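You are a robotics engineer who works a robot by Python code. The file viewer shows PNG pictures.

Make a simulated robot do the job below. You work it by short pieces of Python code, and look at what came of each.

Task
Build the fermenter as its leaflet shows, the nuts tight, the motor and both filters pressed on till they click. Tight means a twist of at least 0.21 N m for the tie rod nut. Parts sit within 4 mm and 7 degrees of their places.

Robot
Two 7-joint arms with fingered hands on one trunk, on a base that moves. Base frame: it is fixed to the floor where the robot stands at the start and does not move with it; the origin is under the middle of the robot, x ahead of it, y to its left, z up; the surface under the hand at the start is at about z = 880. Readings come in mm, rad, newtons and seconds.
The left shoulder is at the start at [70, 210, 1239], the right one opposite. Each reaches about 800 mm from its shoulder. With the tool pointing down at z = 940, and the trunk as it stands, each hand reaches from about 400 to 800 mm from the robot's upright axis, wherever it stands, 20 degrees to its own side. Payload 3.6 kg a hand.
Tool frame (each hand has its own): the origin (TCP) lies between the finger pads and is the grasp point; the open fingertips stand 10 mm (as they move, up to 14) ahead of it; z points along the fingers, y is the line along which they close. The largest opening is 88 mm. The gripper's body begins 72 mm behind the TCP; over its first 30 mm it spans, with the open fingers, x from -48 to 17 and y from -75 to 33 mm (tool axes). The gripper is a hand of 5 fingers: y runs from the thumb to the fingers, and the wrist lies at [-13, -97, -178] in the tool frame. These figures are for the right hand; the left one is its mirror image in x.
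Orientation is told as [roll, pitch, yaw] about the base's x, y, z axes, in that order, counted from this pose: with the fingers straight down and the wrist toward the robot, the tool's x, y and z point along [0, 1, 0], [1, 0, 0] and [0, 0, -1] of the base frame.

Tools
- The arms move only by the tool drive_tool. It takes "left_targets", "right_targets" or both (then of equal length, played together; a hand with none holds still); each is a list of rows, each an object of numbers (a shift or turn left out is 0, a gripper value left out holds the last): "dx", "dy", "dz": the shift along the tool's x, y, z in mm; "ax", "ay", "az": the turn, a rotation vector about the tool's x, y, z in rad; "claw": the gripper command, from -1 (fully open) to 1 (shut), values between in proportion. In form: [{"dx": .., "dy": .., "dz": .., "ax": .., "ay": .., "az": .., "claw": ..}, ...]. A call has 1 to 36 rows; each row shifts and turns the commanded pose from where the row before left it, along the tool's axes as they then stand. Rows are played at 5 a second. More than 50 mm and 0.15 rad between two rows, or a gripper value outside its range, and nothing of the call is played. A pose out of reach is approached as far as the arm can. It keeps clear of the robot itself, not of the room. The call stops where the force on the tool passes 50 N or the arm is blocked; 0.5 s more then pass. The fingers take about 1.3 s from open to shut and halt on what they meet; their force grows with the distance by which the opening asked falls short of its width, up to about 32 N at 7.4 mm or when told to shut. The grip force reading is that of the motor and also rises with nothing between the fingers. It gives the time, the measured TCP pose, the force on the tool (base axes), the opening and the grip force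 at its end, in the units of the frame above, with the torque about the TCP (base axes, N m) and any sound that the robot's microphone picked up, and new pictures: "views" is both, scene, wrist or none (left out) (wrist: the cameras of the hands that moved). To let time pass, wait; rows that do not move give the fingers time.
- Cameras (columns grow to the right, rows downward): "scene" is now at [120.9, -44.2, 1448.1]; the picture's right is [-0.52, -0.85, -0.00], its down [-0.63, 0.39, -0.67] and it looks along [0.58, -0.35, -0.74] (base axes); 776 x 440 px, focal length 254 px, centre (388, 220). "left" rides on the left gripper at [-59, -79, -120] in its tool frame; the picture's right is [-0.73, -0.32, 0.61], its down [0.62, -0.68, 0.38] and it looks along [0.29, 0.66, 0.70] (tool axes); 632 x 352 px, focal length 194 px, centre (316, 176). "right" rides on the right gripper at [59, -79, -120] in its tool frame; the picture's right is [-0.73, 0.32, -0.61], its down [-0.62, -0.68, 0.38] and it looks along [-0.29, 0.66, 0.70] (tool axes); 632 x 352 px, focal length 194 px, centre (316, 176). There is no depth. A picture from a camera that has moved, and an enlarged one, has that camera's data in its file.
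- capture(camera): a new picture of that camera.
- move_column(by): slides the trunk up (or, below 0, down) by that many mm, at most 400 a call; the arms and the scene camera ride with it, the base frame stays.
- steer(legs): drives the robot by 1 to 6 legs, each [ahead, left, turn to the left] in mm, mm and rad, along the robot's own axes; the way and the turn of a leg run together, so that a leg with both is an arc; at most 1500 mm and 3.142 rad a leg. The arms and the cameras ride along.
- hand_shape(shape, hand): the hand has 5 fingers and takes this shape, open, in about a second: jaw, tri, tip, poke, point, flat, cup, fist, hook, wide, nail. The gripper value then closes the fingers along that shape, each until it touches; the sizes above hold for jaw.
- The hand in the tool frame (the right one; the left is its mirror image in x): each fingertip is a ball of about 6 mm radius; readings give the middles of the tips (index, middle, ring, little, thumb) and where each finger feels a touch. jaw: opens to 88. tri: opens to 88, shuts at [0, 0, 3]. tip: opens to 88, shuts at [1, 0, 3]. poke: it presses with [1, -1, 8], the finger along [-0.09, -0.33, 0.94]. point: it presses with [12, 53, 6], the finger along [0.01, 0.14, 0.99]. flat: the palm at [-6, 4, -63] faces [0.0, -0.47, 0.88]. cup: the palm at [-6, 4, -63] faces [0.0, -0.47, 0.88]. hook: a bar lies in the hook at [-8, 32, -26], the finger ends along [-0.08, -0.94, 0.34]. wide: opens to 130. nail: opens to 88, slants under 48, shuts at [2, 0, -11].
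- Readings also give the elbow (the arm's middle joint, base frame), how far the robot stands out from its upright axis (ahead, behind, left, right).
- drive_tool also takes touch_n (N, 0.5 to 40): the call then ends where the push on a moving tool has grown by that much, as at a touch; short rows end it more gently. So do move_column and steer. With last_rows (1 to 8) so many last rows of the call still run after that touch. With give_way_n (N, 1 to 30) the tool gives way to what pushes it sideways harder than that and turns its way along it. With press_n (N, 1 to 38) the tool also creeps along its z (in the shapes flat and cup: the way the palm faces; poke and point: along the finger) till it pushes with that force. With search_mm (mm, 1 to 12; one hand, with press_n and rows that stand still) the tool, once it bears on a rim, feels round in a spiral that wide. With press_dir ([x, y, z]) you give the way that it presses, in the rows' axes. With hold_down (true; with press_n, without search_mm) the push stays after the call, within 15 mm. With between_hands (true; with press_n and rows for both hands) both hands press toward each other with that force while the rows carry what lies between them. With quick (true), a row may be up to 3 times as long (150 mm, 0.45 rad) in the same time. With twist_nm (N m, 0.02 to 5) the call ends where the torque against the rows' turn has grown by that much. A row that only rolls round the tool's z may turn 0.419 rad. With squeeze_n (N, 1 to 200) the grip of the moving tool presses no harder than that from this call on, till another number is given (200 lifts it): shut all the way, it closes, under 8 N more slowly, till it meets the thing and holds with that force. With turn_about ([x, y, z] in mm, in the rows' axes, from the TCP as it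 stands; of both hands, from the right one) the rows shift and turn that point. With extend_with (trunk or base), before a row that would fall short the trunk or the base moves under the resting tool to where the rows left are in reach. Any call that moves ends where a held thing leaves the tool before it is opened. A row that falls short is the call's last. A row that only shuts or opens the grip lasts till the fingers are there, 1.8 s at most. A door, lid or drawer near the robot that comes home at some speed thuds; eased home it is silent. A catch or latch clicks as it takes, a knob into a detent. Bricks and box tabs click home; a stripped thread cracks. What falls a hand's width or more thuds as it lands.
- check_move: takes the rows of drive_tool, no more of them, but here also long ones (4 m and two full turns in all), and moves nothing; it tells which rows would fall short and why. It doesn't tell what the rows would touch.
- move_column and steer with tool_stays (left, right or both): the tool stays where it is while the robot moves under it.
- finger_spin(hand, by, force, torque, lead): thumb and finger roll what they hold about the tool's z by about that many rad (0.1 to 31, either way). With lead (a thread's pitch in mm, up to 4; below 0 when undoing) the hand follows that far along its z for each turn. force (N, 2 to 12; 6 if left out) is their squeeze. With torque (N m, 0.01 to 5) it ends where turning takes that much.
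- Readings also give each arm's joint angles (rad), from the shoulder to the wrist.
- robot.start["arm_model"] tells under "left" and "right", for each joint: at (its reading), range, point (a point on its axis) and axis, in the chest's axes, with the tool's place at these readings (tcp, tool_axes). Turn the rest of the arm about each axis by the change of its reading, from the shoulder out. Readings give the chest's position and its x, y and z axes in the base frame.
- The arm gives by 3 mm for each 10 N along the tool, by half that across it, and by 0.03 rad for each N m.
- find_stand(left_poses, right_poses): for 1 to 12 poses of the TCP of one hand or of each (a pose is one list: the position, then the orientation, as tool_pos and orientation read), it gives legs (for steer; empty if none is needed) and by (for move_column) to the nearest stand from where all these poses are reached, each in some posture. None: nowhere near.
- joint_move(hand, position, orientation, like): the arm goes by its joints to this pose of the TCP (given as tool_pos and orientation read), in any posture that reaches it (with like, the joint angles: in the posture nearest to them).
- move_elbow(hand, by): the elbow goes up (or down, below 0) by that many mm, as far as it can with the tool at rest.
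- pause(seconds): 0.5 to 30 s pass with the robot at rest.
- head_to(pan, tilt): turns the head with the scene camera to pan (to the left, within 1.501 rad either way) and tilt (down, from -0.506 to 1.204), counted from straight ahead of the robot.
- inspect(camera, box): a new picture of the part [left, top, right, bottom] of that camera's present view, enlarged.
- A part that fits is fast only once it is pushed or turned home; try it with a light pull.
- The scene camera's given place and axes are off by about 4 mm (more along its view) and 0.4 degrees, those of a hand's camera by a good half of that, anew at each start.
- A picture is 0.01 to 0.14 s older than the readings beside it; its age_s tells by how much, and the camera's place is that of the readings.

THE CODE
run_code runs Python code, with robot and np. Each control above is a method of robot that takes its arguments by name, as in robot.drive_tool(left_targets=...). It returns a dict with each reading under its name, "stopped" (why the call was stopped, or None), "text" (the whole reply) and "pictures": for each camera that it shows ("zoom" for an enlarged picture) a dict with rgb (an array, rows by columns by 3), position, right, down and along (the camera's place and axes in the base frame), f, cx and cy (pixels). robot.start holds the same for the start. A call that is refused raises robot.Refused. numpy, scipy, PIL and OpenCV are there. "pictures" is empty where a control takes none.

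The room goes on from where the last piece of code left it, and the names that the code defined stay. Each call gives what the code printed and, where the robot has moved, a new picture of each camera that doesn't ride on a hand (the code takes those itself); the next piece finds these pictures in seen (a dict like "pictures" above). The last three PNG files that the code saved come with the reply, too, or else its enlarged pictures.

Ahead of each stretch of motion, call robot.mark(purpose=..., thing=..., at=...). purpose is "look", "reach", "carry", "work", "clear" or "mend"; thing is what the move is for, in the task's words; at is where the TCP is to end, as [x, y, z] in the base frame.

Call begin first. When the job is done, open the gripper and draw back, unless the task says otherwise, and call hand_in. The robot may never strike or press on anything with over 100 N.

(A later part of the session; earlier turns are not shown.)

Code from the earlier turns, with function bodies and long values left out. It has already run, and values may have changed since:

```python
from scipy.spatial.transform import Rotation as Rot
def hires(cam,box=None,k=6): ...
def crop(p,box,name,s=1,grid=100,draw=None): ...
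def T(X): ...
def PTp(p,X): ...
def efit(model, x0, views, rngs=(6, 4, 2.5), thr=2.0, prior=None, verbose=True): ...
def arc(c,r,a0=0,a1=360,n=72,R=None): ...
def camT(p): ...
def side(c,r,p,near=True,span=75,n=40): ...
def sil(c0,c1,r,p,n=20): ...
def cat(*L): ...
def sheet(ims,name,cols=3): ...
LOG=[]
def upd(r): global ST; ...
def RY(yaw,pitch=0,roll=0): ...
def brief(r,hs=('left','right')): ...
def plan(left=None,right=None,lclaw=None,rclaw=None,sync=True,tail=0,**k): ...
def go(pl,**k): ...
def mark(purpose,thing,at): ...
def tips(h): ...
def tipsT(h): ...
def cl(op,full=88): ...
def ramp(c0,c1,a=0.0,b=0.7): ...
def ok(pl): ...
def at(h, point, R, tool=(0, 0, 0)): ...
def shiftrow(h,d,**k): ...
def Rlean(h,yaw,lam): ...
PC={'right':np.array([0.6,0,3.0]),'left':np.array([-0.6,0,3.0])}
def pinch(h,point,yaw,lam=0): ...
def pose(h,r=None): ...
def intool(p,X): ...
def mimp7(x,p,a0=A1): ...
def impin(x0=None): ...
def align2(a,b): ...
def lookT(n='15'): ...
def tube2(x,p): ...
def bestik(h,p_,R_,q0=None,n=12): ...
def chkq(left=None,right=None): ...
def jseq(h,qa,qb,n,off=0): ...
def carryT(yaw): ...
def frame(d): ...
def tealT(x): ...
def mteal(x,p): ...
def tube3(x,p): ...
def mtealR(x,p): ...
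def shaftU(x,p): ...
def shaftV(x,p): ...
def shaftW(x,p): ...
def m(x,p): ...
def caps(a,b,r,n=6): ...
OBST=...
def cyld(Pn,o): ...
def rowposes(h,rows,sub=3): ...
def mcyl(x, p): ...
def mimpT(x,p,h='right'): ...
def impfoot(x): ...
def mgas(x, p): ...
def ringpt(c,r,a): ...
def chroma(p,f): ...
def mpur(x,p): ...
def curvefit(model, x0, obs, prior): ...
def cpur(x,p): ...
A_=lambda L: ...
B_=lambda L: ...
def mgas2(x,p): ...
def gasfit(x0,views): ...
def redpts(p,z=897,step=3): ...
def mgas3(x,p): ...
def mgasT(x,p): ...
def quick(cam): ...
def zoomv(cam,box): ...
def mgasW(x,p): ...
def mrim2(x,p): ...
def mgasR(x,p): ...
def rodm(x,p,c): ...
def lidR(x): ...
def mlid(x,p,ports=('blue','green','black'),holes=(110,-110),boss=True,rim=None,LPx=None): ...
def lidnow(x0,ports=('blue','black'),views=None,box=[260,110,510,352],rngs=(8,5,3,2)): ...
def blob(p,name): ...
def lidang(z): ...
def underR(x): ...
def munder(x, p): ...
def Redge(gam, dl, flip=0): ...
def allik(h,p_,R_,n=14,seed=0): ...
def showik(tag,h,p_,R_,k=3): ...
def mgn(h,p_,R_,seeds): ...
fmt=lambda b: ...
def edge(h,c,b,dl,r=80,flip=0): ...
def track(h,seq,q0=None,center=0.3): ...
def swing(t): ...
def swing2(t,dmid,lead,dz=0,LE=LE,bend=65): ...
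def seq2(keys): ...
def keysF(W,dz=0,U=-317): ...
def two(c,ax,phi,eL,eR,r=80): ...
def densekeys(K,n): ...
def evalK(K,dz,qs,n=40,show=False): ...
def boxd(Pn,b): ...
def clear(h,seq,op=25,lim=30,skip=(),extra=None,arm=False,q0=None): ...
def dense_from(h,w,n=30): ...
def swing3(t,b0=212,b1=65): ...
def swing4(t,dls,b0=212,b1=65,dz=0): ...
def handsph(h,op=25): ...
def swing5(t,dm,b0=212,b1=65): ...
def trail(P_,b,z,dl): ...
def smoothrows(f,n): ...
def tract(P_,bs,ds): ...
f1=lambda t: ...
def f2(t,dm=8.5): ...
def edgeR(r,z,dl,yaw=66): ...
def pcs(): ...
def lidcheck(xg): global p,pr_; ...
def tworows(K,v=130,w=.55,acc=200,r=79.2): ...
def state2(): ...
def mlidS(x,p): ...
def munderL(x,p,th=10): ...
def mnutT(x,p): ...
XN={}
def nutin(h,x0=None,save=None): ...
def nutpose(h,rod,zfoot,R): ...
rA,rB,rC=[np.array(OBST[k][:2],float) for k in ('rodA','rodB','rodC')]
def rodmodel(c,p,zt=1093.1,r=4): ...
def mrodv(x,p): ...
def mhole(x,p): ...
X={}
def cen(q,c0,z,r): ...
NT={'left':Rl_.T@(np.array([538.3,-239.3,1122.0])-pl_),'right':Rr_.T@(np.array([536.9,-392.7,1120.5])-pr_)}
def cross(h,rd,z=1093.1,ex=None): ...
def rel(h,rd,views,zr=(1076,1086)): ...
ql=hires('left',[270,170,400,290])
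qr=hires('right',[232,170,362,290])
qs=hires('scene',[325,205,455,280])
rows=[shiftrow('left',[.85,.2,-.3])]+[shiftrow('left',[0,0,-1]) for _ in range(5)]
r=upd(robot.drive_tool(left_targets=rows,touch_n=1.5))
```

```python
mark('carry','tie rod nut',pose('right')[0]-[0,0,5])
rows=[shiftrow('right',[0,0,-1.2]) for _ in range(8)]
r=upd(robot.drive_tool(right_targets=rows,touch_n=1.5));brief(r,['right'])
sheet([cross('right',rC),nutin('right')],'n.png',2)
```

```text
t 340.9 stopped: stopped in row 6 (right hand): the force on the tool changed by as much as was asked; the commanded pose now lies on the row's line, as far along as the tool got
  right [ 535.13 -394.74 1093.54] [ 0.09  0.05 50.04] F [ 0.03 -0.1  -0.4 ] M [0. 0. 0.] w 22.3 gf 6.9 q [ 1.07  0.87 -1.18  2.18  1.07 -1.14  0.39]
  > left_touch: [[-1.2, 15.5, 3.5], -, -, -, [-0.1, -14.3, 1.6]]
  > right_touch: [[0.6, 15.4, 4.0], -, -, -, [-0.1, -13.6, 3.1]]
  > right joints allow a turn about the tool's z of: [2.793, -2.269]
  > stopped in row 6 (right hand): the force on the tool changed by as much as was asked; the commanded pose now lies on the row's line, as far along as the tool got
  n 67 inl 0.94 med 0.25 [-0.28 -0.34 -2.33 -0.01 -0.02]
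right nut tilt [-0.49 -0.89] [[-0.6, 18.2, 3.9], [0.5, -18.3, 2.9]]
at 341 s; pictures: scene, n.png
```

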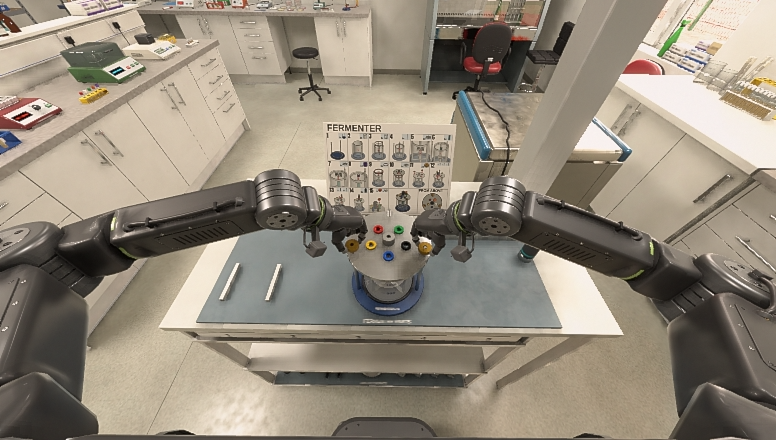

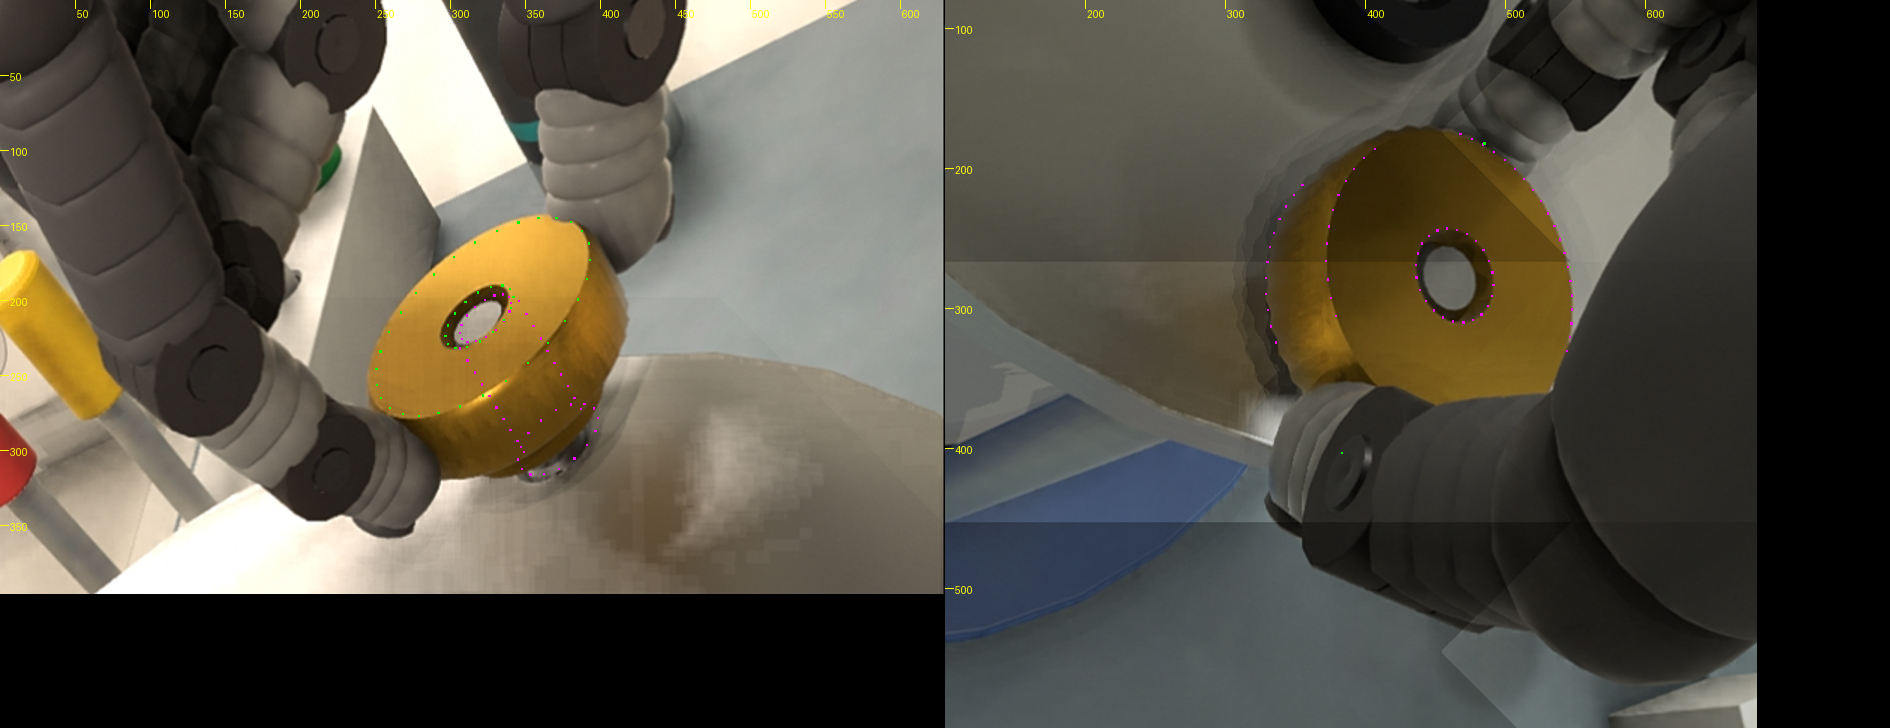

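```python
mark('carry','tie rod nut',pose('left')[0]-[0,0,7.5])
rows=[shiftrow('left',[.6,.2,-1.2])]+[shiftrow('left',[0,0,-1.2]) for _ in range(8)]
r=upd(robot.drive_tool(left_targets=rows,touch_n=1.5));brief(r,['left'])
sheet([cross('left',rA),nutin('left')],'n.png',2)
```

```text
t 342.8 stopped: stopped in row 7 (left hand): the force on the tool changed by as much as was asked; the commanded pose now lies on the row's line, as far along as the tool got
  left [ 534.78 -240.26 1095.11] [ -0.4    0.05 -49.65] F [ 2.27  0.44 -0.6 ] M [-0.03  0.    0.  ] w 25.2 gf 7.3 q [ 1.25  0.87 -1.39  2.17  1.1  -1.04  0.46]
  > left_touch: [[-0.8, 15.0, 3.3], -, -, -, [-1.0, -14.3, 2.1]]
  > right_touch: [[-0.3, 14.5, 3.6], -, -, -, [0.7, -13.7, 2.4]]
  > left joints allow a turn about the tool's z of: [2.269, -2.793]
  > stopped in row 7 (left hand): the force on the tool changed by as much as was asked; the commanded pose now lies on the row's line, as far along as the tool got
  n 68 inl 0.97 med 0.26 [ 0.18 -1.31 -1.57 -0.01  0.03]
left nut tilt [-0.41  1.46] [[-0.2, 18.6, 3.5], [-0.7, -18.2, 1.8]]
at 343 s; pictures: scene, n.png
```

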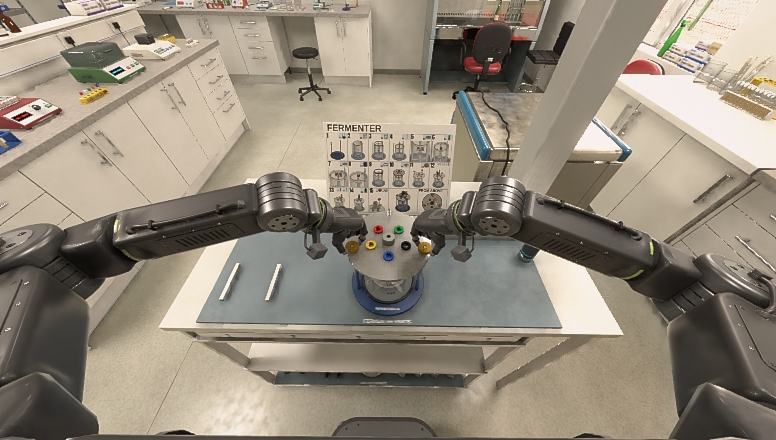

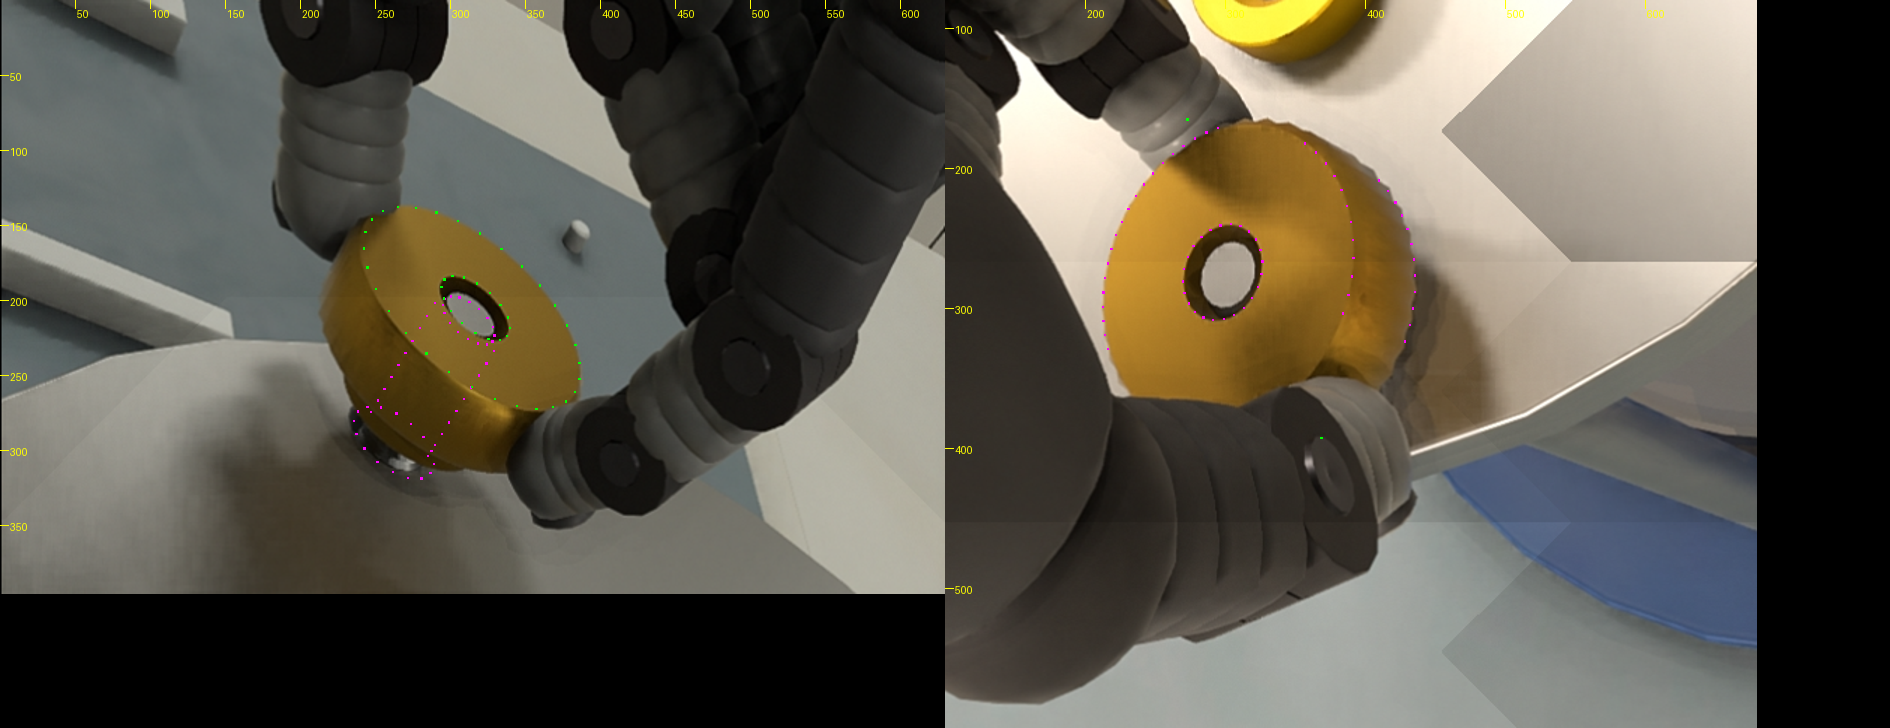

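```python
mark('work','tie rod nut',pose('right')[0]-[0,0,3.5])
r=upd(robot.finger_spin(hand='right',by=25,force=6,torque=.05,lead=1.25));brief(r,['right'])
sheet([cross('right',rC),nutin('right')],'n.png',2)
```

```text
t 400.1 stopped: the twist at the wrist rose to the torque asked for
  right [ 534.1  -394.43 1088.63] [ 0.08  0.07 50.  ] F [ 0.16  0.15 -0.5 ] M [-0.03  0.   -0.02] w 30.8 gf 0.2 q [ 1.07  0.86 -1.19  2.17  1.06 -1.14  0.39]
  > left_touch: [[0.1, 14.6, 3.7], -, -, -, [0.7, -13.4, 2.6]]
  > fingers rolled: 20.839
  > strokes: 29
  > stopped: the twist at the wrist rose to the torque asked for
  n 62 inl 0.98 med 0.19 [-0.   -0.64 -0.67 -0.   -0.02]
right nut tilt [-0.22 -0.87] [[-1.7, 23.8, 3.9], [1.0, -22.5, 3.3]]
at 400 s; pictures: scene, n.png
```

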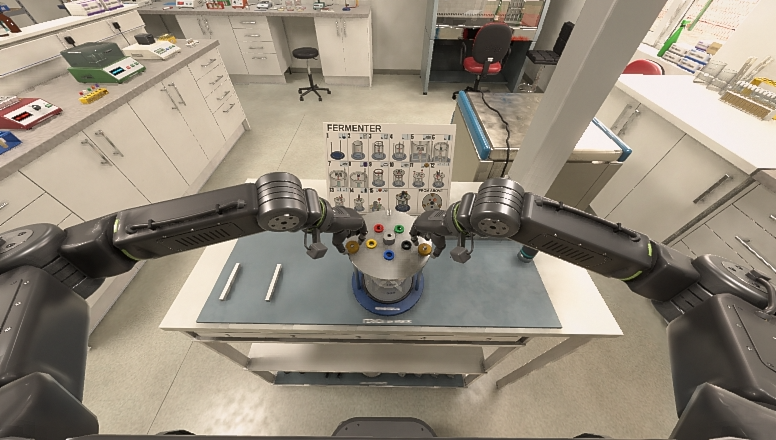

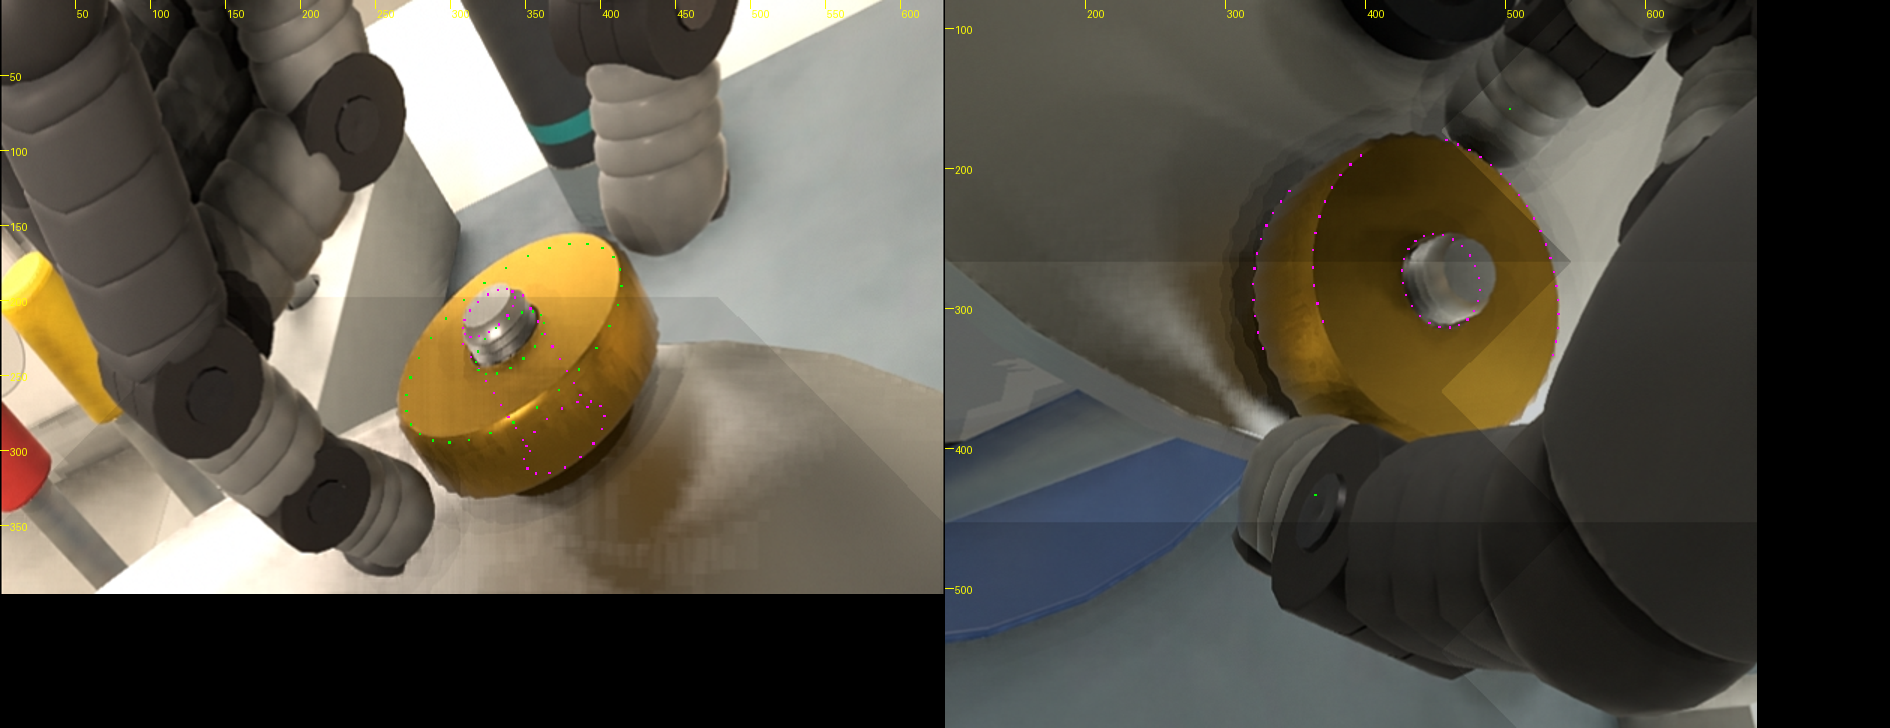

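```python
mark('work','tie rod nut',pose('left')[0]-[0,0,4])
r=upd(robot.finger_spin(hand='left',by=25,force=6,torque=.05,lead=1.25));brief(r,['left'])
sheet([cross('left',rA),nutin('left')],'n.png',2)
```

```text
t 459.4 stopped: None
  left [ 535.26 -239.14 1091.71] [ -0.29   0.07 -49.71] F [-0.88  0.16  0.  ] M [-0.04 -0.02 -0.02] w 22.3 gf 0.1 q [ 1.24  0.87 -1.39  2.16  1.09 -1.03  0.46]
  > fingers rolled: 20.944
  > strokes: 30
  n 50 inl 0.90 med 0.27 [ 0.85 -0.17 -1.42  0.11  0.02]
left nut tilt [6.46 1.04] [[-10.7, 21.3, 3.9], [10.0, -18.6, 3.2]]
at 460 s; pictures: scene, n.png
```

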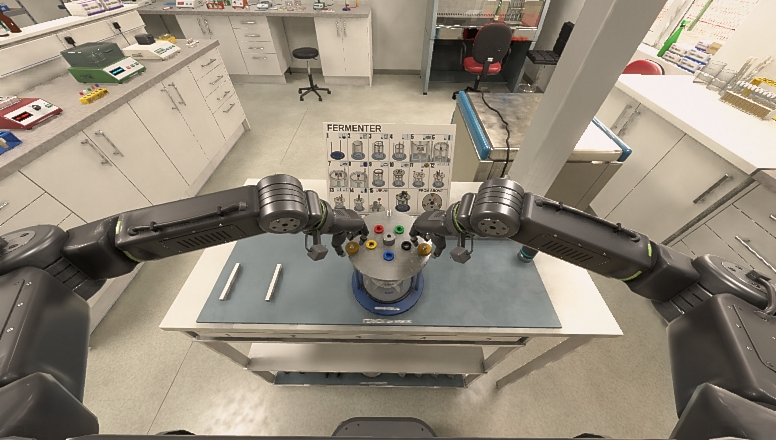

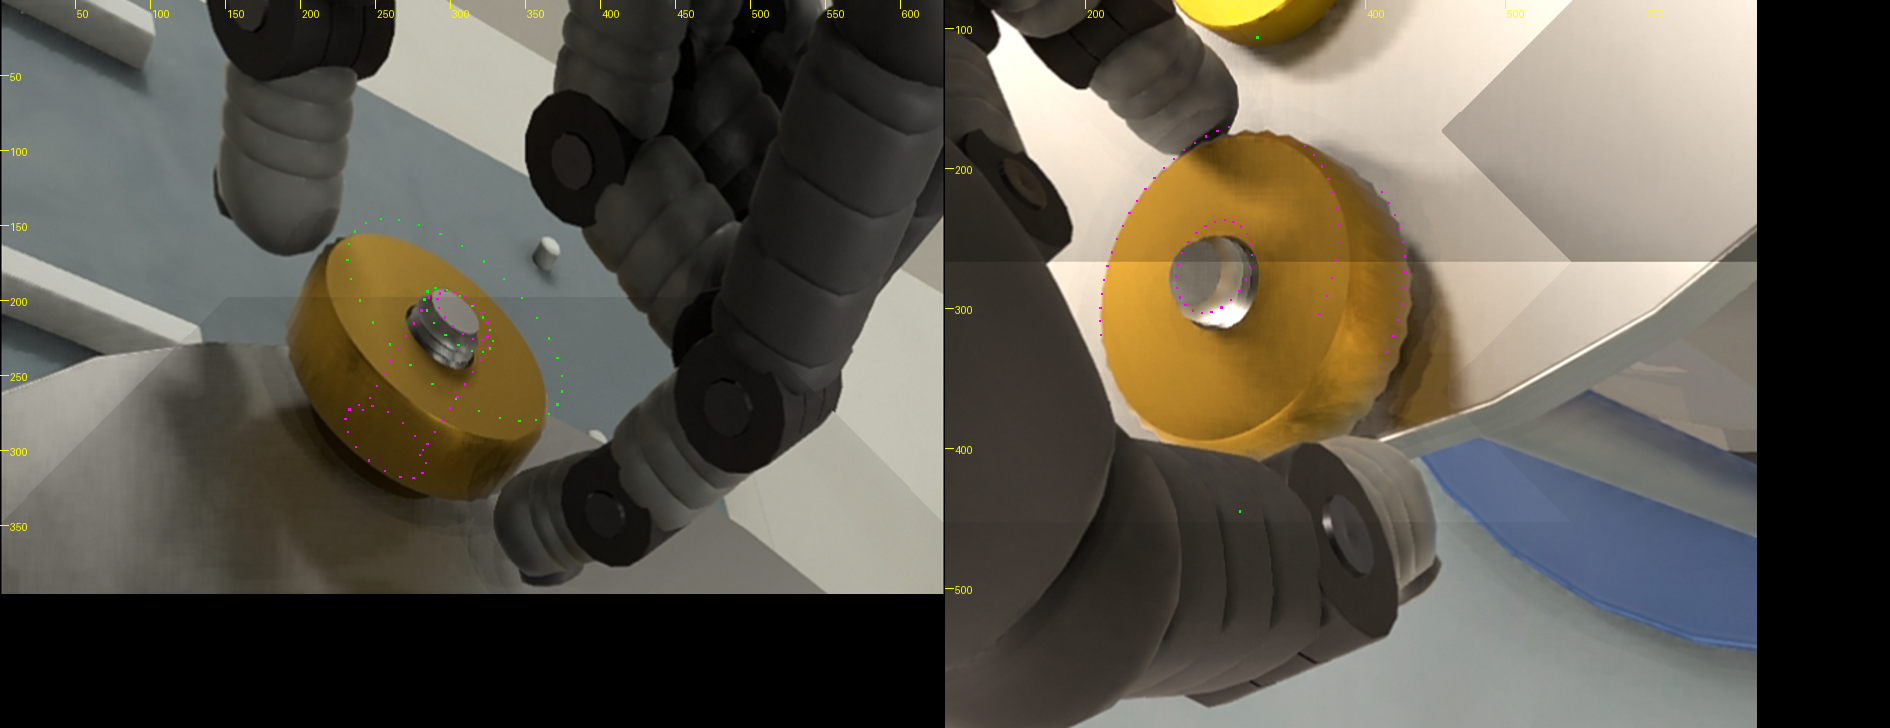

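```python
OBST['nutA']=(535.8,-239.3,15,1073,1094);OBST['nutC']=(536.1,-395.4,15,1073,1094)
nM=np.array([733.05,-431.1])
for yaw in (30,40,50,60,70,80,90):
    print(yaw,end=' ');clear('right',[(np.array([*nM,z]),RY(yaw)) for z in (902.7,930,960,1000,1050,1100)],38,30,skip=('nutM','table'),arm=True)
```

```text
30 right clear {'lid': (7.8, 2, [59.0, -79.0, -120.0]), 'orange': (4.1, 0, [2.0, -35.0, -20.0]), 'rack': (0.8, 0, [-38.0, -3.0, -42.0])} of 6 ik err 0 margin 0.41
40 right clear {'red': (23.3, 0, [-13.0, -66.0, -145.0]), 'lid': (22.0, 2, [59.0, -79.0, -120.0]), 'orange': (9.9, 0, [2.0, -35.0, -20.0]), 'white': (26.8, 0, [3.0, 33.0, -20.0]), 'rack': (2.0, 0, [-38.0, -3.0, -42.0])} of 6 ik err 0 margin 0.43
50 right clear {'red': (12.0, 0, [999.0, 999.0, 999.0]), 'orange': (15.8, 0, [2.0, -35.0, -20.0]), 'white': (23.7, 0, [3.0, 33.0, -20.0]), 'rack': (0.3, 0, [2.0, -37.0, -26.0])} of 6 ik err 0 margin 0.42
60 right clear {'red': (-1.1, 0, [999.0, 999.0, 999.0]), 'orange': (21.6, 0, [2.0, -35.0, -20.0]), 'white': (22.0, 0, [3.0, 33.0, -20.0]), 'rack': (-6.4, 0, [2.0, -40.0, -32.0])} of 6 ik err 0 margin 0.37
70 right clear {'red': (-9.4, 0, [-13.0, -82.0, -162.0]), 'yellow': (29.4, 0, [999.0, 999.0, 999.0]), 'orange': (27.1, 0, [2.0, -35.0, -20.0]), 'white': (22.0, 0, [3.0, 33.0, -20.0]), 'rack': (-11.3, 0, [2.0, -40.0, -32.0])} of 6 ik err 2106 margin 0.00
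80 right clear {'red': (-14.3, 0, [-13.0, -82.0, -162.0]), 'white': (23.7, 0, [3.0, 33.0, -20.0]), 'rack': (-12.5, 0, [2.0, -37.0, -26.0])} of 6 ik err 25 margin 0.00
90 right clear {'red': (-12.0, 0, [-13.0, -82.0, -162.0]), 'orange': (28.0, 0, [3.0, 33.0, -20.0]), 'white': (26.8, 0, [3.0, 33.0, -20.0]), 'rack': (-13.5, 0, [2.0, -37.0, -26.0])} of 6 ik err 1957 margin 0.00
at 460 s; pictures: none, as the robot has not moved
```

```python
print(tips('right'),PC)
for yaw in (40,45,50,55):
  for lam in (-6,-10,-14):
    print(yaw,lam,end=' ');clear('right',[pinch('right',[*nM,z],yaw,lam) for z in (900.2,915,930,945,960,1000,1050,1100)],38,25,skip=('nutM','table'),arm=True)
ims=[]
for cam in ('left','right','scene'):
    q=quick(cam);u,v=PTp(q,np.array([[*nM,905.]]))[0];print(cam,u,v)
    if 0<u<q['rgb'].shape[1] and 0<v<q['rgb'].shape[0]:
        q=hires(cam,[u-50,v-33,u+50,v+33]);ims.append(crop(q,[0,0,q['rgb'].shape[1],q['rgb'].shape[0]],None,1,50,draw=[(PTp(q,arc([*nM,903.],14.5)[0]),(255,0,255))]))
sheet(ims,'n.png',3)
```

```text
[[  0.1  22.9   4. ]
 [ -6.8  -3.4 -39.6]
 [-21.2  -6.3 -46.5]
 [-29.7  -7.2 -52.1]
 [ -0.7 -23.2   2.6]] {'right': array([0.6, 0. , 3. ]), 'left': array([-0.6,  0. ,  3. ])}
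40 -6 right clear {'lid': (10.2, 4, [59.0, -79.0, -120.0]), 'orange': (8.2, 0, [2.0, -35.0, -20.0]), 'rack': (7.1, 0, [-38.0, -3.0, -42.0])} of 8 ik err 0 margin 0.42
40 -10 right clear {'lid': (2.4, 4, [59.0, -79.0, -120.0]), 'orange': (6.6, 0, [2.0, -35.0, -20.0]), 'white': (24.1, 0, [4.0, 34.0, -25.0]), 'rack': (9.9, 0, [2.0, -35.0, -20.0])} of 8 ik err 0 margin 0.41
40 -14 right clear {'vessel': (20.4, 4, [59.0, -79.0, -120.0]), 'lid': (-5.0, 4, [59.0, -79.0, -120.0]), 'orange': (5.0, 0, [2.0, -35.0, -20.0]), 'white': (22.7, 0, [4.0, 34.0, -25.0]), 'rack': (11.5, 0, [2.0, -35.0, -20.0])} of 8 ik err 0 margin 0.40
45 -6 right clear {'lid': (18.4, 4, [59.0, -79.0, -120.0]), 'orange': (11.2, 0, [2.0, -35.0, -20.0]), 'white': (24.0, 0, [4.0, 34.0, -25.0]), 'rack': (5.3, 0, [2.0, -35.0, -20.0])} of 8 ik err 0 margin 0.44
45 -10 right clear {'lid': (10.8, 4, [59.0, -79.0, -120.0]), 'orange': (9.6, 0, [2.0, -35.0, -20.0]), 'white': (22.8, 0, [4.0, 34.0, -25.0]), 'rack': (6.9, 0, [2.0, -35.0, -20.0])} of 8 ik err 0 margin 0.43
45 -14 right clear {'lid': (3.7, 4, [59.0, -79.0, -120.0]), 'orange': (8.0, 0, [2.0, -35.0, -20.0]), 'white': (21.6, 0, [4.0, 34.0, -25.0]), 'rack': (8.4, 0, [2.0, -35.0, -20.0])} of 8 ik err 0 margin 0.42
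50 -6 right clear {'red': (24.5, 3, [-33.0, -60.0, -87.0]), 'orange': (14.1, 0, [2.0, -35.0, -20.0]), 'white': (22.9, 0, [3.0, 33.0, -20.0]), 'rack': (2.2, 0, [2.0, -35.0, -20.0])} of 8 ik err 0 margin 0.44
50 -10 right clear {'lid': (19.8, 4, [59.0, -79.0, -120.0]), 'orange': (12.6, 0, [2.0, -35.0, -20.0]), 'white': (22.0, 0, [4.0, 34.0, -25.0]), 'rack': (3.8, 0, [2.0, -35.0, -20.0])} of 8 ik err 0 margin 0.44
50 -14 right clear {'lid': (13.0, 4, [59.0, -79.0, -120.0]), 'orange': (11.0, 0, [2.0, -35.0, -20.0]), 'white': (21.0, 0, [4.0, 34.0, -25.0]), 'rack': (5.3, 0, [2.0, -35.0, -20.0])} of 8 ik err 0 margin 0.44
55 -6 right clear {'red': (20.6, 0, [999.0, 999.0, 999.0]), 'orange': (17.1, 0, [2.0, -35.0, -20.0]), 'white': (22.1, 0, [3.0, 33.0, -20.0]), 'rack': (-0.8, 0, [2.0, -35.0, -20.0])} of 8 ik err 0 margin 0.43
55 -10 right clear {'orange': (15.6, 0, [2.0, -35.0, -20.0]), 'white': (21.5, 0, [3.0, 33.0, -20.0]), 'rack': (0.7, 0, [2.0, -35.0, -20.0])} of 8 ik err 0 margin 0.45
55 -14 right clear {'lid': (22.7, 4, [59.0, -79.0, -120.0]), 'orange': (14.0, 0, [2.0, -35.0, -20.0]), 'white': (20.9, 0, [4.0, 34.0, -25.0]), 'rack': (2.2, 0, [2.0, -35.0, -20.0])} of 8 ik err 0 margin 0.46
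left 318.9310071111641 147.47162875029235
right 336.76210133901355 246.74086553746764
scene 423.99192707795095 231.6692482600536
at 461 s; pictures: none, as the robot has not moved
```

```python
p0,R0=pose('right')
Rm=Rlean('right',43,-5)
g=pinch('right',[*nM,918],43,-5)
wr=[(p0+[0,0,30],R0,14),(np.array([640,-440,1135.]),RY(47),50),(np.array([733,-440,1090.]),Rm,45),(g[0]+[0,-4,70],Rm,25),g]
pl=plan(right=wr,rclaw=ramp(cl(33),cl(38),0,.3),v=200,w=.5,acc=450)
print(len(pl['right_targets']),ok(pl));clear('right',pl,38,30,arm=True)
```

```text
13 True
right clear {'rodC': (12.4, 0, [0.0, 25.0, 2.0]), 'vessel': (13.2, 0, [0.0, 25.0, 2.0]), 'red': (27.5, 22, [-33.0, -60.0, -87.0]), 'lid': (-0.8, 0, [0.0, 25.0, 2.0]), 'orange': (17.2, 26, [0.0, -27.0, -2.0]), 'nutM': (8.4, 26, [0.0, -25.0, 2.0]), 'nutC': (2.4, 0, [0.0, 25.0, 2.0]), 'rack': (7.4, 26, [2.0, -35.0, -20.0]), 'table': (22.7, 26, [0.0, -25.0, 2.0])} of 27 ik err 0 margin 0.34
at 461 s; pictures: scene
```

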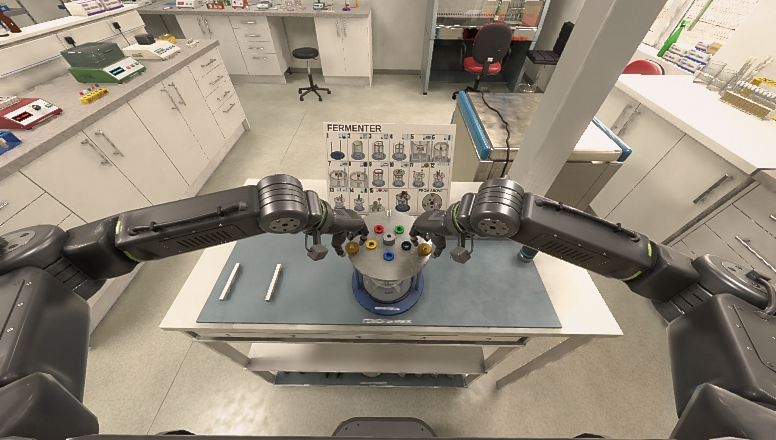

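```python
mark('reach','tie rod nut',g[0])
r=go(pl)
q=hires('right',[222,170,362,300]);qL=quick('left');u,v=PTp(qL,np.array([[*nM,905.]]))[0];qL=hires('left',[u-50,v-33,u+50,v+33])
def mn2(x,p):
    c=np.array(x[:3]);return cat(arc(c,4.35,0,360,20),side(c-[0,0,1],14.5,p,False,60,20),side(c-[0,0,9.3],14.5,p,True,35,10))
x=efit(mn2,[*nM,904.8],[q],rngs=(12,8,4,2),prior=[3,3,.3],thr=1)
sheet([crop(q,[0,0,840,780],None,1,draw=[(PTp(q,mn2(x,q)[0]),(255,0,255)),(PTp(q,tipsT('right')),(0,255,0))]),crop(qL,[0,0,630,396],None,1.4,draw=[(PTp(qL,mn2(x,qL)[0]),(255,0,255))])],'n.png',2)
print(tipsT('right')[[0,4]])
```

```text
t 464.0 stopped: None
  right [ 735.99 -432.19  922.78] [-4.97 -0.09 43.15] F [-0.15  0.16 -0.1 ] M [-0.02 -0.01 -0.01] w 36.2 gf 0.1 q [ 0.98  0.42 -1.2   1.02  1.13 -0.73 -0.26]
  > right joints allow a turn about the tool's z of: [1.92, -0.524]
  n 50 inl 1.00 med 0.24 [ 731.73 -432.31  905.06]
[[ 754.75 -414.32  918.29]
 [ 716.96 -449.9   919.32]]
at 464 s; pictures: scene, n.png
```

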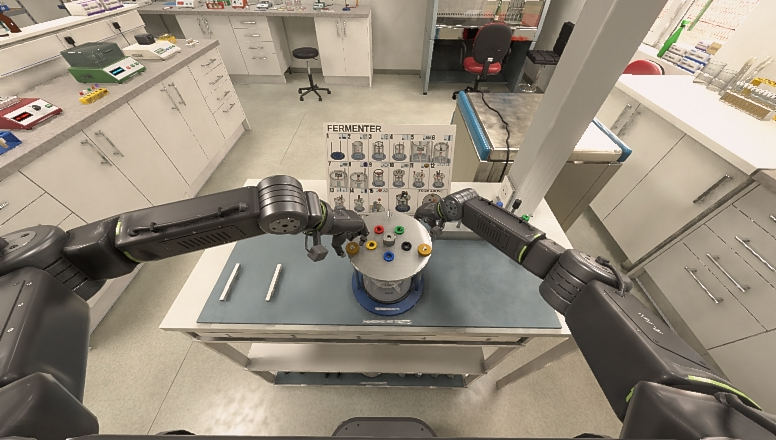

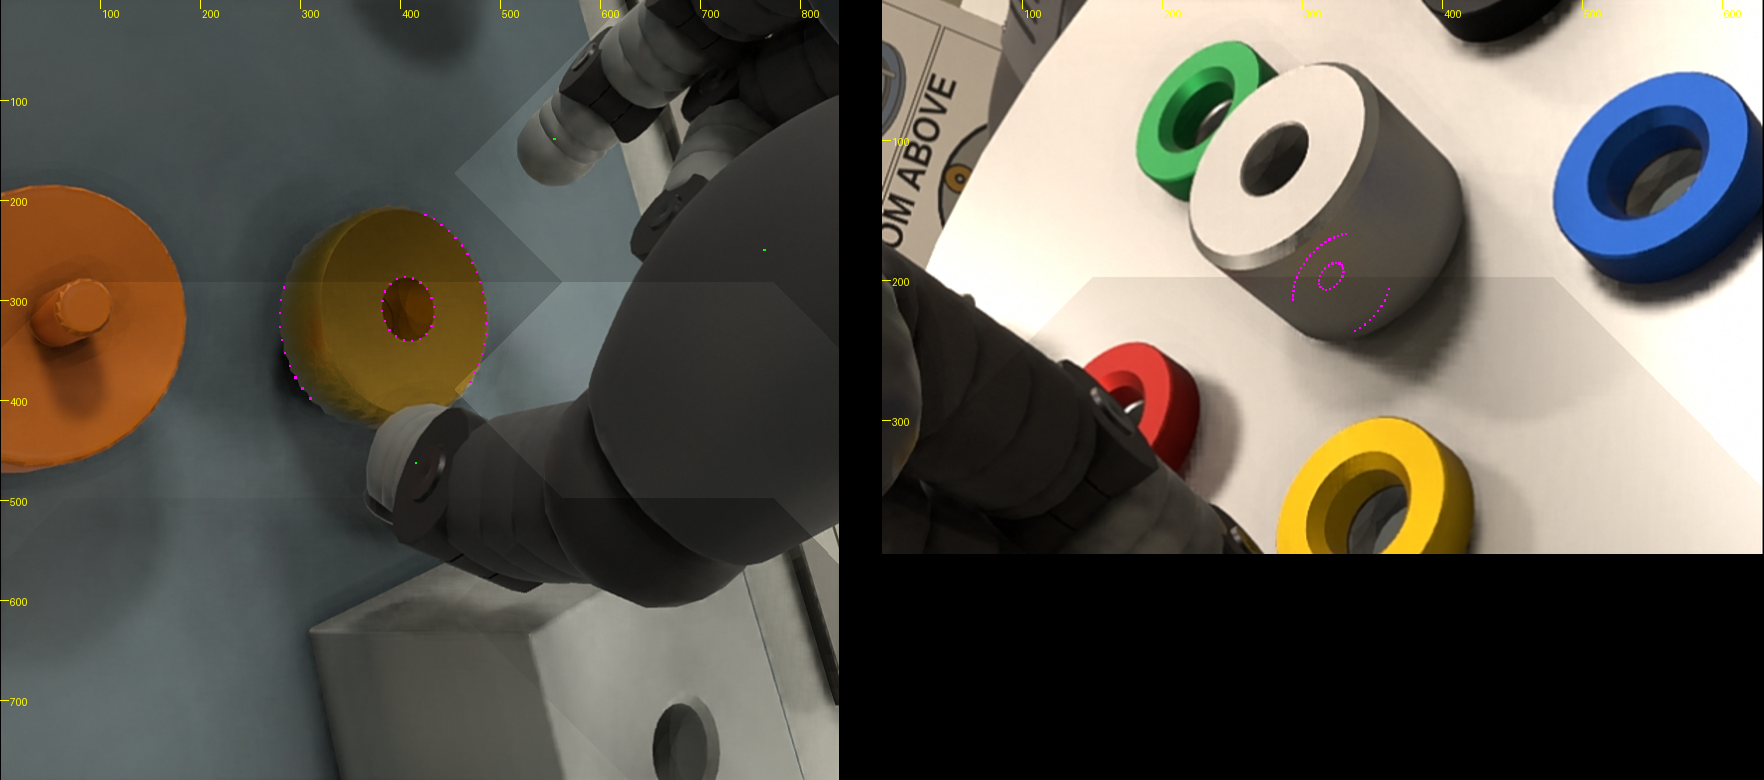

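```python
p0,R0=pose('right')
g=at('right',[731.7,-432.3,900.2],R0,[-.3,-.3,3])
mark('reach','tie rod nut',g[0])
r=go(plan(right=[(g[0]+[0,0,11],R0,6),g],v=45,acc=150),touch_n=3)
print(tipsT('right')[[0,4]])
if r['stopped'] is None:
    r=go({'right_targets':[dict(claw=1),dict(claw=1)]},squeeze_n=7)
    print(tips('right')[[0,4]])
    p0,R0=pose('right');mark('carry','tie rod nut',p0+[0,0,22])
    r=go(plan(right=[(p0+[0,0,22],R0)],v=45,acc=150))
sheet([nutin('right',np.array([0,0,-2.2,0,.08]))],'n.png',2)
```

```text
t 465.5 stopped: None
  right [ 729.91 -431.52  902.38] [-5.01 -0.12 43.02] F [0.22 1.41 0.  ] M [ 0.   -0.01  0.  ] w 36.2 gf 0.0 q [ 0.96  0.41 -1.24  1.    1.14 -0.68 -0.26]
  > right joints allow a turn about the tool's z of: [1.92, -0.524]
[[ 748.72 -413.69  897.9 ]
 [ 710.84 -449.18  898.91]]
t 467.9 stopped: None
  right [ 728.4  -432.42  902.88] [-5.02 -0.04 43.09] F [-0.44  0.08  0.2 ] M [-0.   -0.03  0.02] w 24.0 gf 5.2 q [ 0.96  0.42 -1.24  1.01  1.14 -0.68 -0.26]
  > left_mean force: [-0.03, -0.09, 0.04]
  > right_mean force: [0.05, 0.08, 0.07]
  > right_touch: [[-1.5, 13.1, 4.3], -, -, -, [-0.7, -15.1, 2.0]]
  > right joints allow a turn about the tool's z of: [1.92, -0.524]
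[[  0.1  18.6   4.1]
 [  0.3 -19.7   1.7]]
t 469.3 stopped: None
  right [ 727.79 -430.83  924.27] [-4.87 -0.09 43.09] F [-0.7 -0.1 -0.2] M [ 0.02 -0.03  0.02] w 22.5 gf 7.5 q [ 0.99  0.45 -1.23  1.08  1.12 -0.73 -0.21]
  > right_touch: [[-1.8, 13.6, 4.1], -, -, -, [-1.1, -15.7, 3.3]]
  > right joints allow a turn about the tool's z of: [1.92, -0.698]
  n 37 inl 0.95 med 0.24 [ 0.03 -0.17 -3.33  0.14 -0.04]
right nut tilt [ 7.86 -2.4 ] [[0.2, 16.6, 4.6], [0.3, -19.7, 1.7]]
at 469 s; pictures: scene, n.png
```

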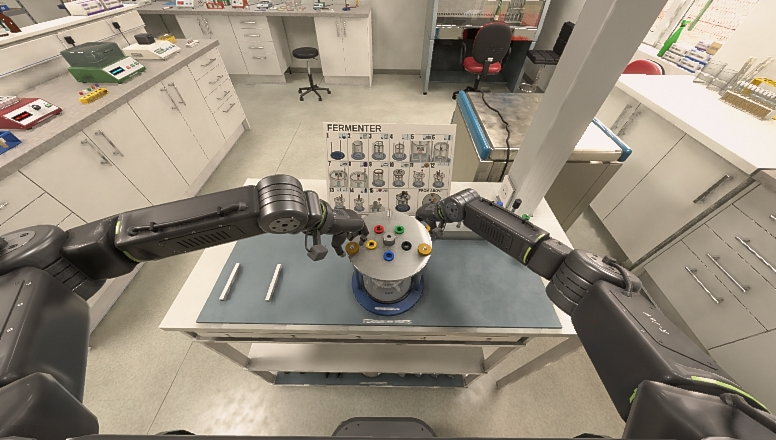

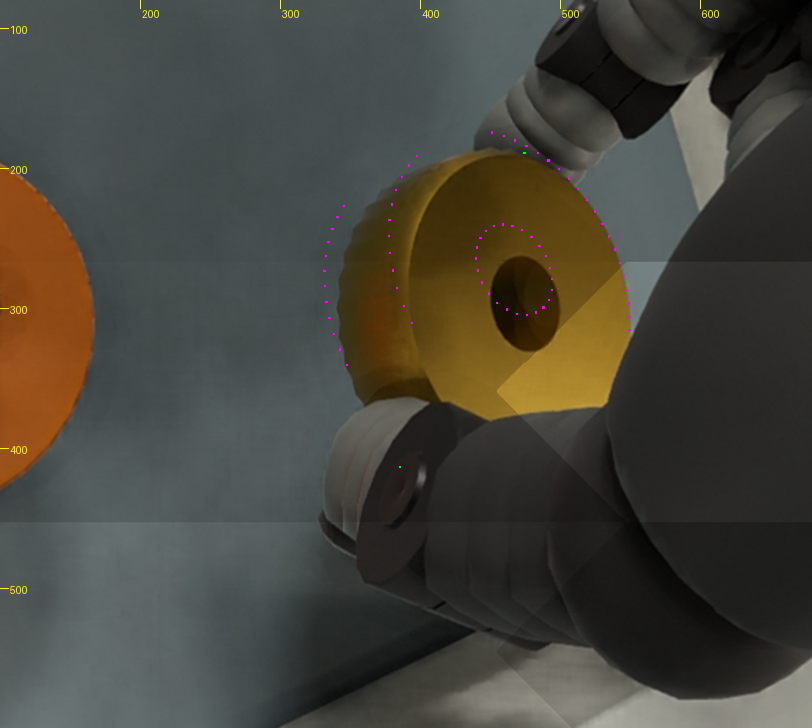

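```python
sheet([nutin('right',np.array([-3,-1.8,-2.2,0,.08]))],'n.png',2)
print([ (l['time'],T(np.array(l['right_tool_pos']))) for l in LOG[-4:]] if 'right_tool_pos' in LOG[-1] else LOG[-1].keys())
```

```text
n 67 inl 1.00 med 0.28 [-3.12 -1.54 -2.01 -0.01  0.11]
right nut tilt [-0.73  6.53] [[0.2, 16.6, 4.6], [0.3, -19.7, 1.7]]
[(464.0, array([ 736.56, -431.06,  922.9 ])), (465.5, array([ 730.44, -431.46,  901.2 ])), (467.9, array([ 730.52, -432.48,  902.8 ])), (469.3, array([ 729.9 , -431.41,  925.4 ]))]
at 469 s; pictures: n.png
```

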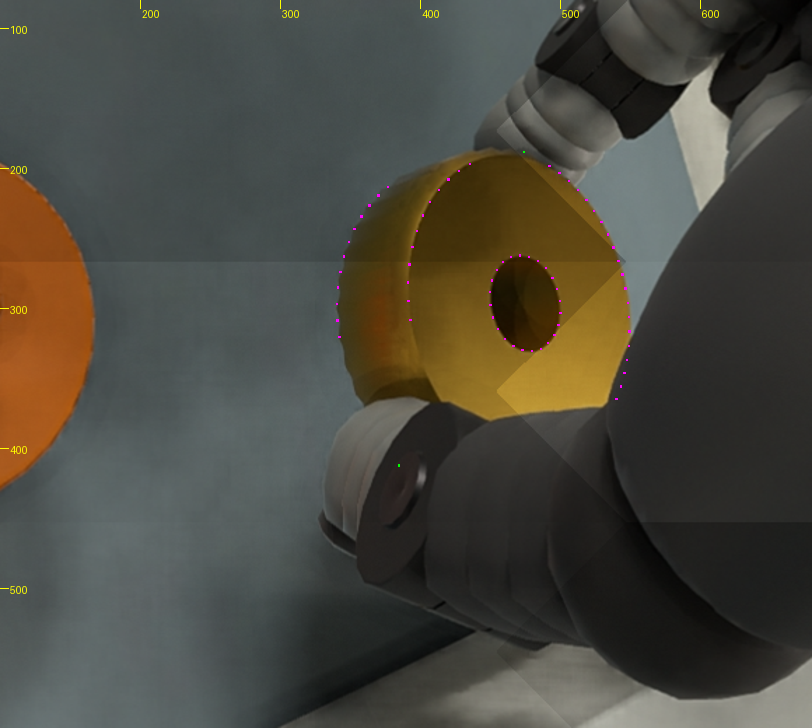

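```python
import time
x_a=XN['right'].copy()
r=upd(robot.pause(seconds=1.5));brief(r,['right'])
im=nutin('right',x_a);print(XN['right']-x_a)
for yaw in (35,45,55):
    g=at('right',[*rB,1105],Rlean('right',yaw,-6),[-1.2,-1.4,15]);clear('right',[g,(g[0]-[0,0,30],g[1])],30,30,arm=True)
```

```text
t 471.0 stopped: None
  right [ 727.82 -430.95  924.17] [-4.87 -0.09 43.08] F [ 0.7  -0.63 -1.1 ] M [ 0.    0.   -0.03] w 22.5 gf 6.7 q [ 0.99  0.45 -1.23  1.08  1.12 -0.72 -0.21]
  > left_mean force: [-0.26, 0.03, -0.04]
  > right_mean force: [-0.12, -0.01, -0.73]
  > right_touch: [[-0.4, 14.0, 4.8], -, -, -, [-1.2, -16.0, 3.7]]
  n 67 inl 0.97 med 0.30 [-3.07 -1.43 -1.9  -0.01  0.11]
right nut tilt [-0.85  6.52] [[1.3, 17.4, 4.0], [-0.1, -19.5, 2.9]]
[ 0.04  0.11  0.11 -0.   -0.  ]
right clear {'rodB': (6.8, 1, [0.0, -21.0, 2.0]), 'vessel': (13.8, 1, [0.0, -21.0, 2.0]), 'lid': (-0.2, 1, [0.0, -21.0, 2.0])} of 2 ik err 0 margin 0.22
right clear {'rodB': (6.8, 1, [0.0, -21.0, 2.0]), 'vessel': (13.8, 1, [0.0, -21.0, 2.0]), 'lid': (-0.2, 1, [0.0, -21.0, 2.0])} of 2 ik err 0 margin 0.28
right clear {'rodB': (6.8, 1, [0.0, -21.0, 2.0]), 'vessel': (13.8, 1, [0.0, -21.0, 2.0]), 'lid': (-0.2, 1, [0.0, -21.0, 2.0])} of 2 ik err 0 margin 0.34
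at 471 s; pictures: scene, 1688_zoom.png, 1689_zoom.png, 1690_zoom.png
```

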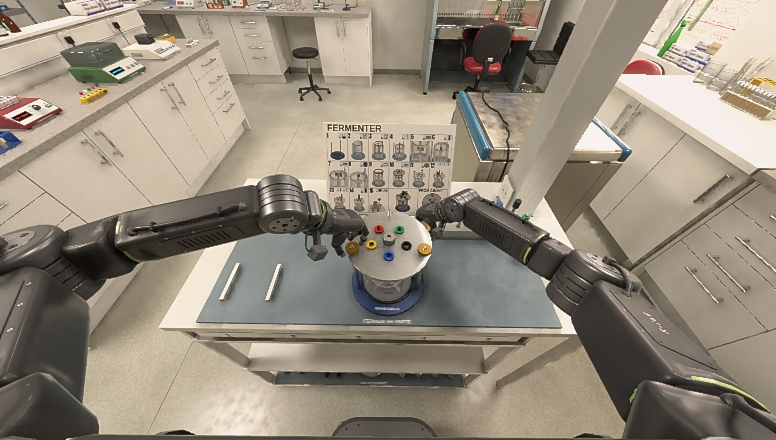

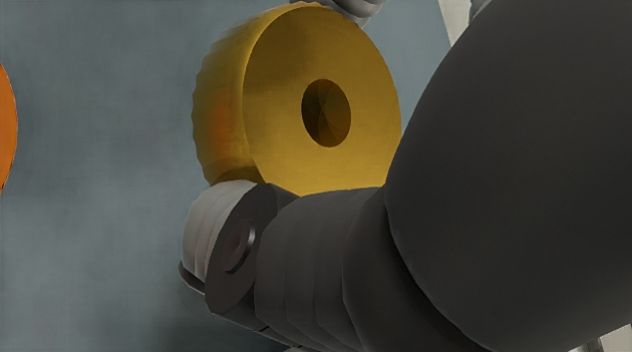

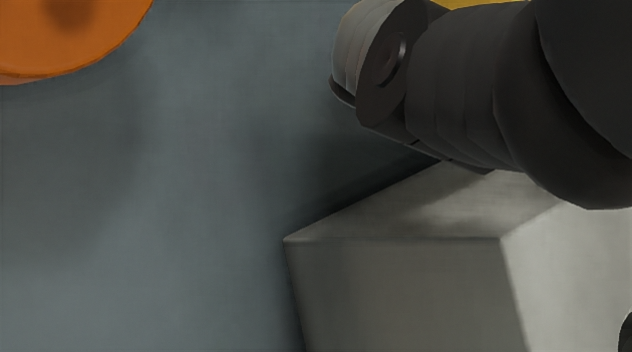

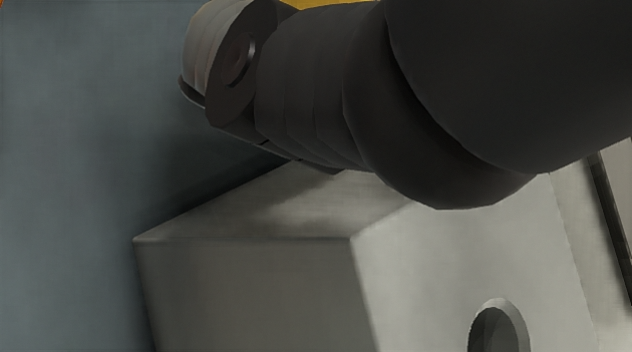

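```python
x=XN['right'];Rn=Rot.from_rotvec([x[3]*.5,x[4],0]).as_matrix();Rg=RY(60)@Rn.T
foot=x[:3]+Rn[:,2]*17
g=at('right',[*rB,1103],Rg,foot);p0,R0=pose('right')
wr=[(p0+[3,0,80],R0,30),(np.array([728,-410,1110.]),Rlean('right',48,-6),45),(g[0]+[12,-8,22],Rg,18),g]
pl=plan(right=wr,v=150,w=.45,acc=350)
print(len(pl['right_targets']),ok(pl));clear('right',pl,29,30,extra=np.array([[-2,-1,4,15],[-2,-1,10,8]]),arm=True,skip=('nutM',))
OBST.pop('nutM',None)
if ok(pl):
    mark('carry','tie rod nut',g[0]);r=go(pl)
    im=nutin('right',XN['right']);p_,R_=pose('right');c=p_+R_@XN['right'][:3];print(c)
    qs=hires('scene',[325,180,455,255]);qL=quick('left');u,v=PTp(qL,np.array([[*rB,1100.]]))[0];print(u,v);qL=hires('left',[u-50,v-33,u+50,v+33])
    dr=lambda q:[(PTp(q,rodmodel(rB,q)),(255,0,255)),(PTp(q,cat(arc(c,4.35,n=16),arc(c,13.7,n=30))[0]),(0,255,0))]
    qr=hires('right',[232,170,362,290])
    sheet([crop(qr,[100,80,680,600],None,1.4,draw=dr(qr)),crop(qs,[250,50,550,300],None,2.7,draw=dr(qs)),crop(qL,[0,0,630,396],None,1.3,draw=dr(qL))],'n.png',2)
```

```text
13 True
right clear {'rodB': (5.0, 26, [-2.0, -1.0, 4.0]), 'lid': (15.0, 4, [59.0, -79.0, -120.0]), 'orange': (14.1, 0, [0.0, -20.0, 2.0]), 'rack': (12.2, 0, [2.0, -30.0, -20.0]), 'table': (17.1, 0, [-2.0, -1.0, 4.0])} of 27 ik err 0 margin 0.49
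t 474.7 stopped: None
  right [ 646.97 -313.71 1117.95] [-6.37  0.54 59.91] F [ 0.1   0.03 -0.1 ] M [0.02 0.01 0.02] w 23.2 gf 6.9 q [ 1.25  0.46 -1.22  1.63  1.16 -1.15  0.03]
  > right_touch: [[-0.7, 13.9, 3.6], -, -, -, [-1.3, -15.1, 2.3]]
  > right joints allow a turn about the tool's z of: [2.269, -1.222]
  n 63 inl 0.98 med 0.27 [-3.27 -1.27 -2.06 -0.02  0.13]
right nut tilt [-1.3   7.28] [[0.3, 16.6, 2.4], [-0.3, -18.0, 3.2]]
[ 648.96 -316.3  1120.37]
259.2227799471225 141.93006909584824
at 475 s; pictures: scene, n.png
```

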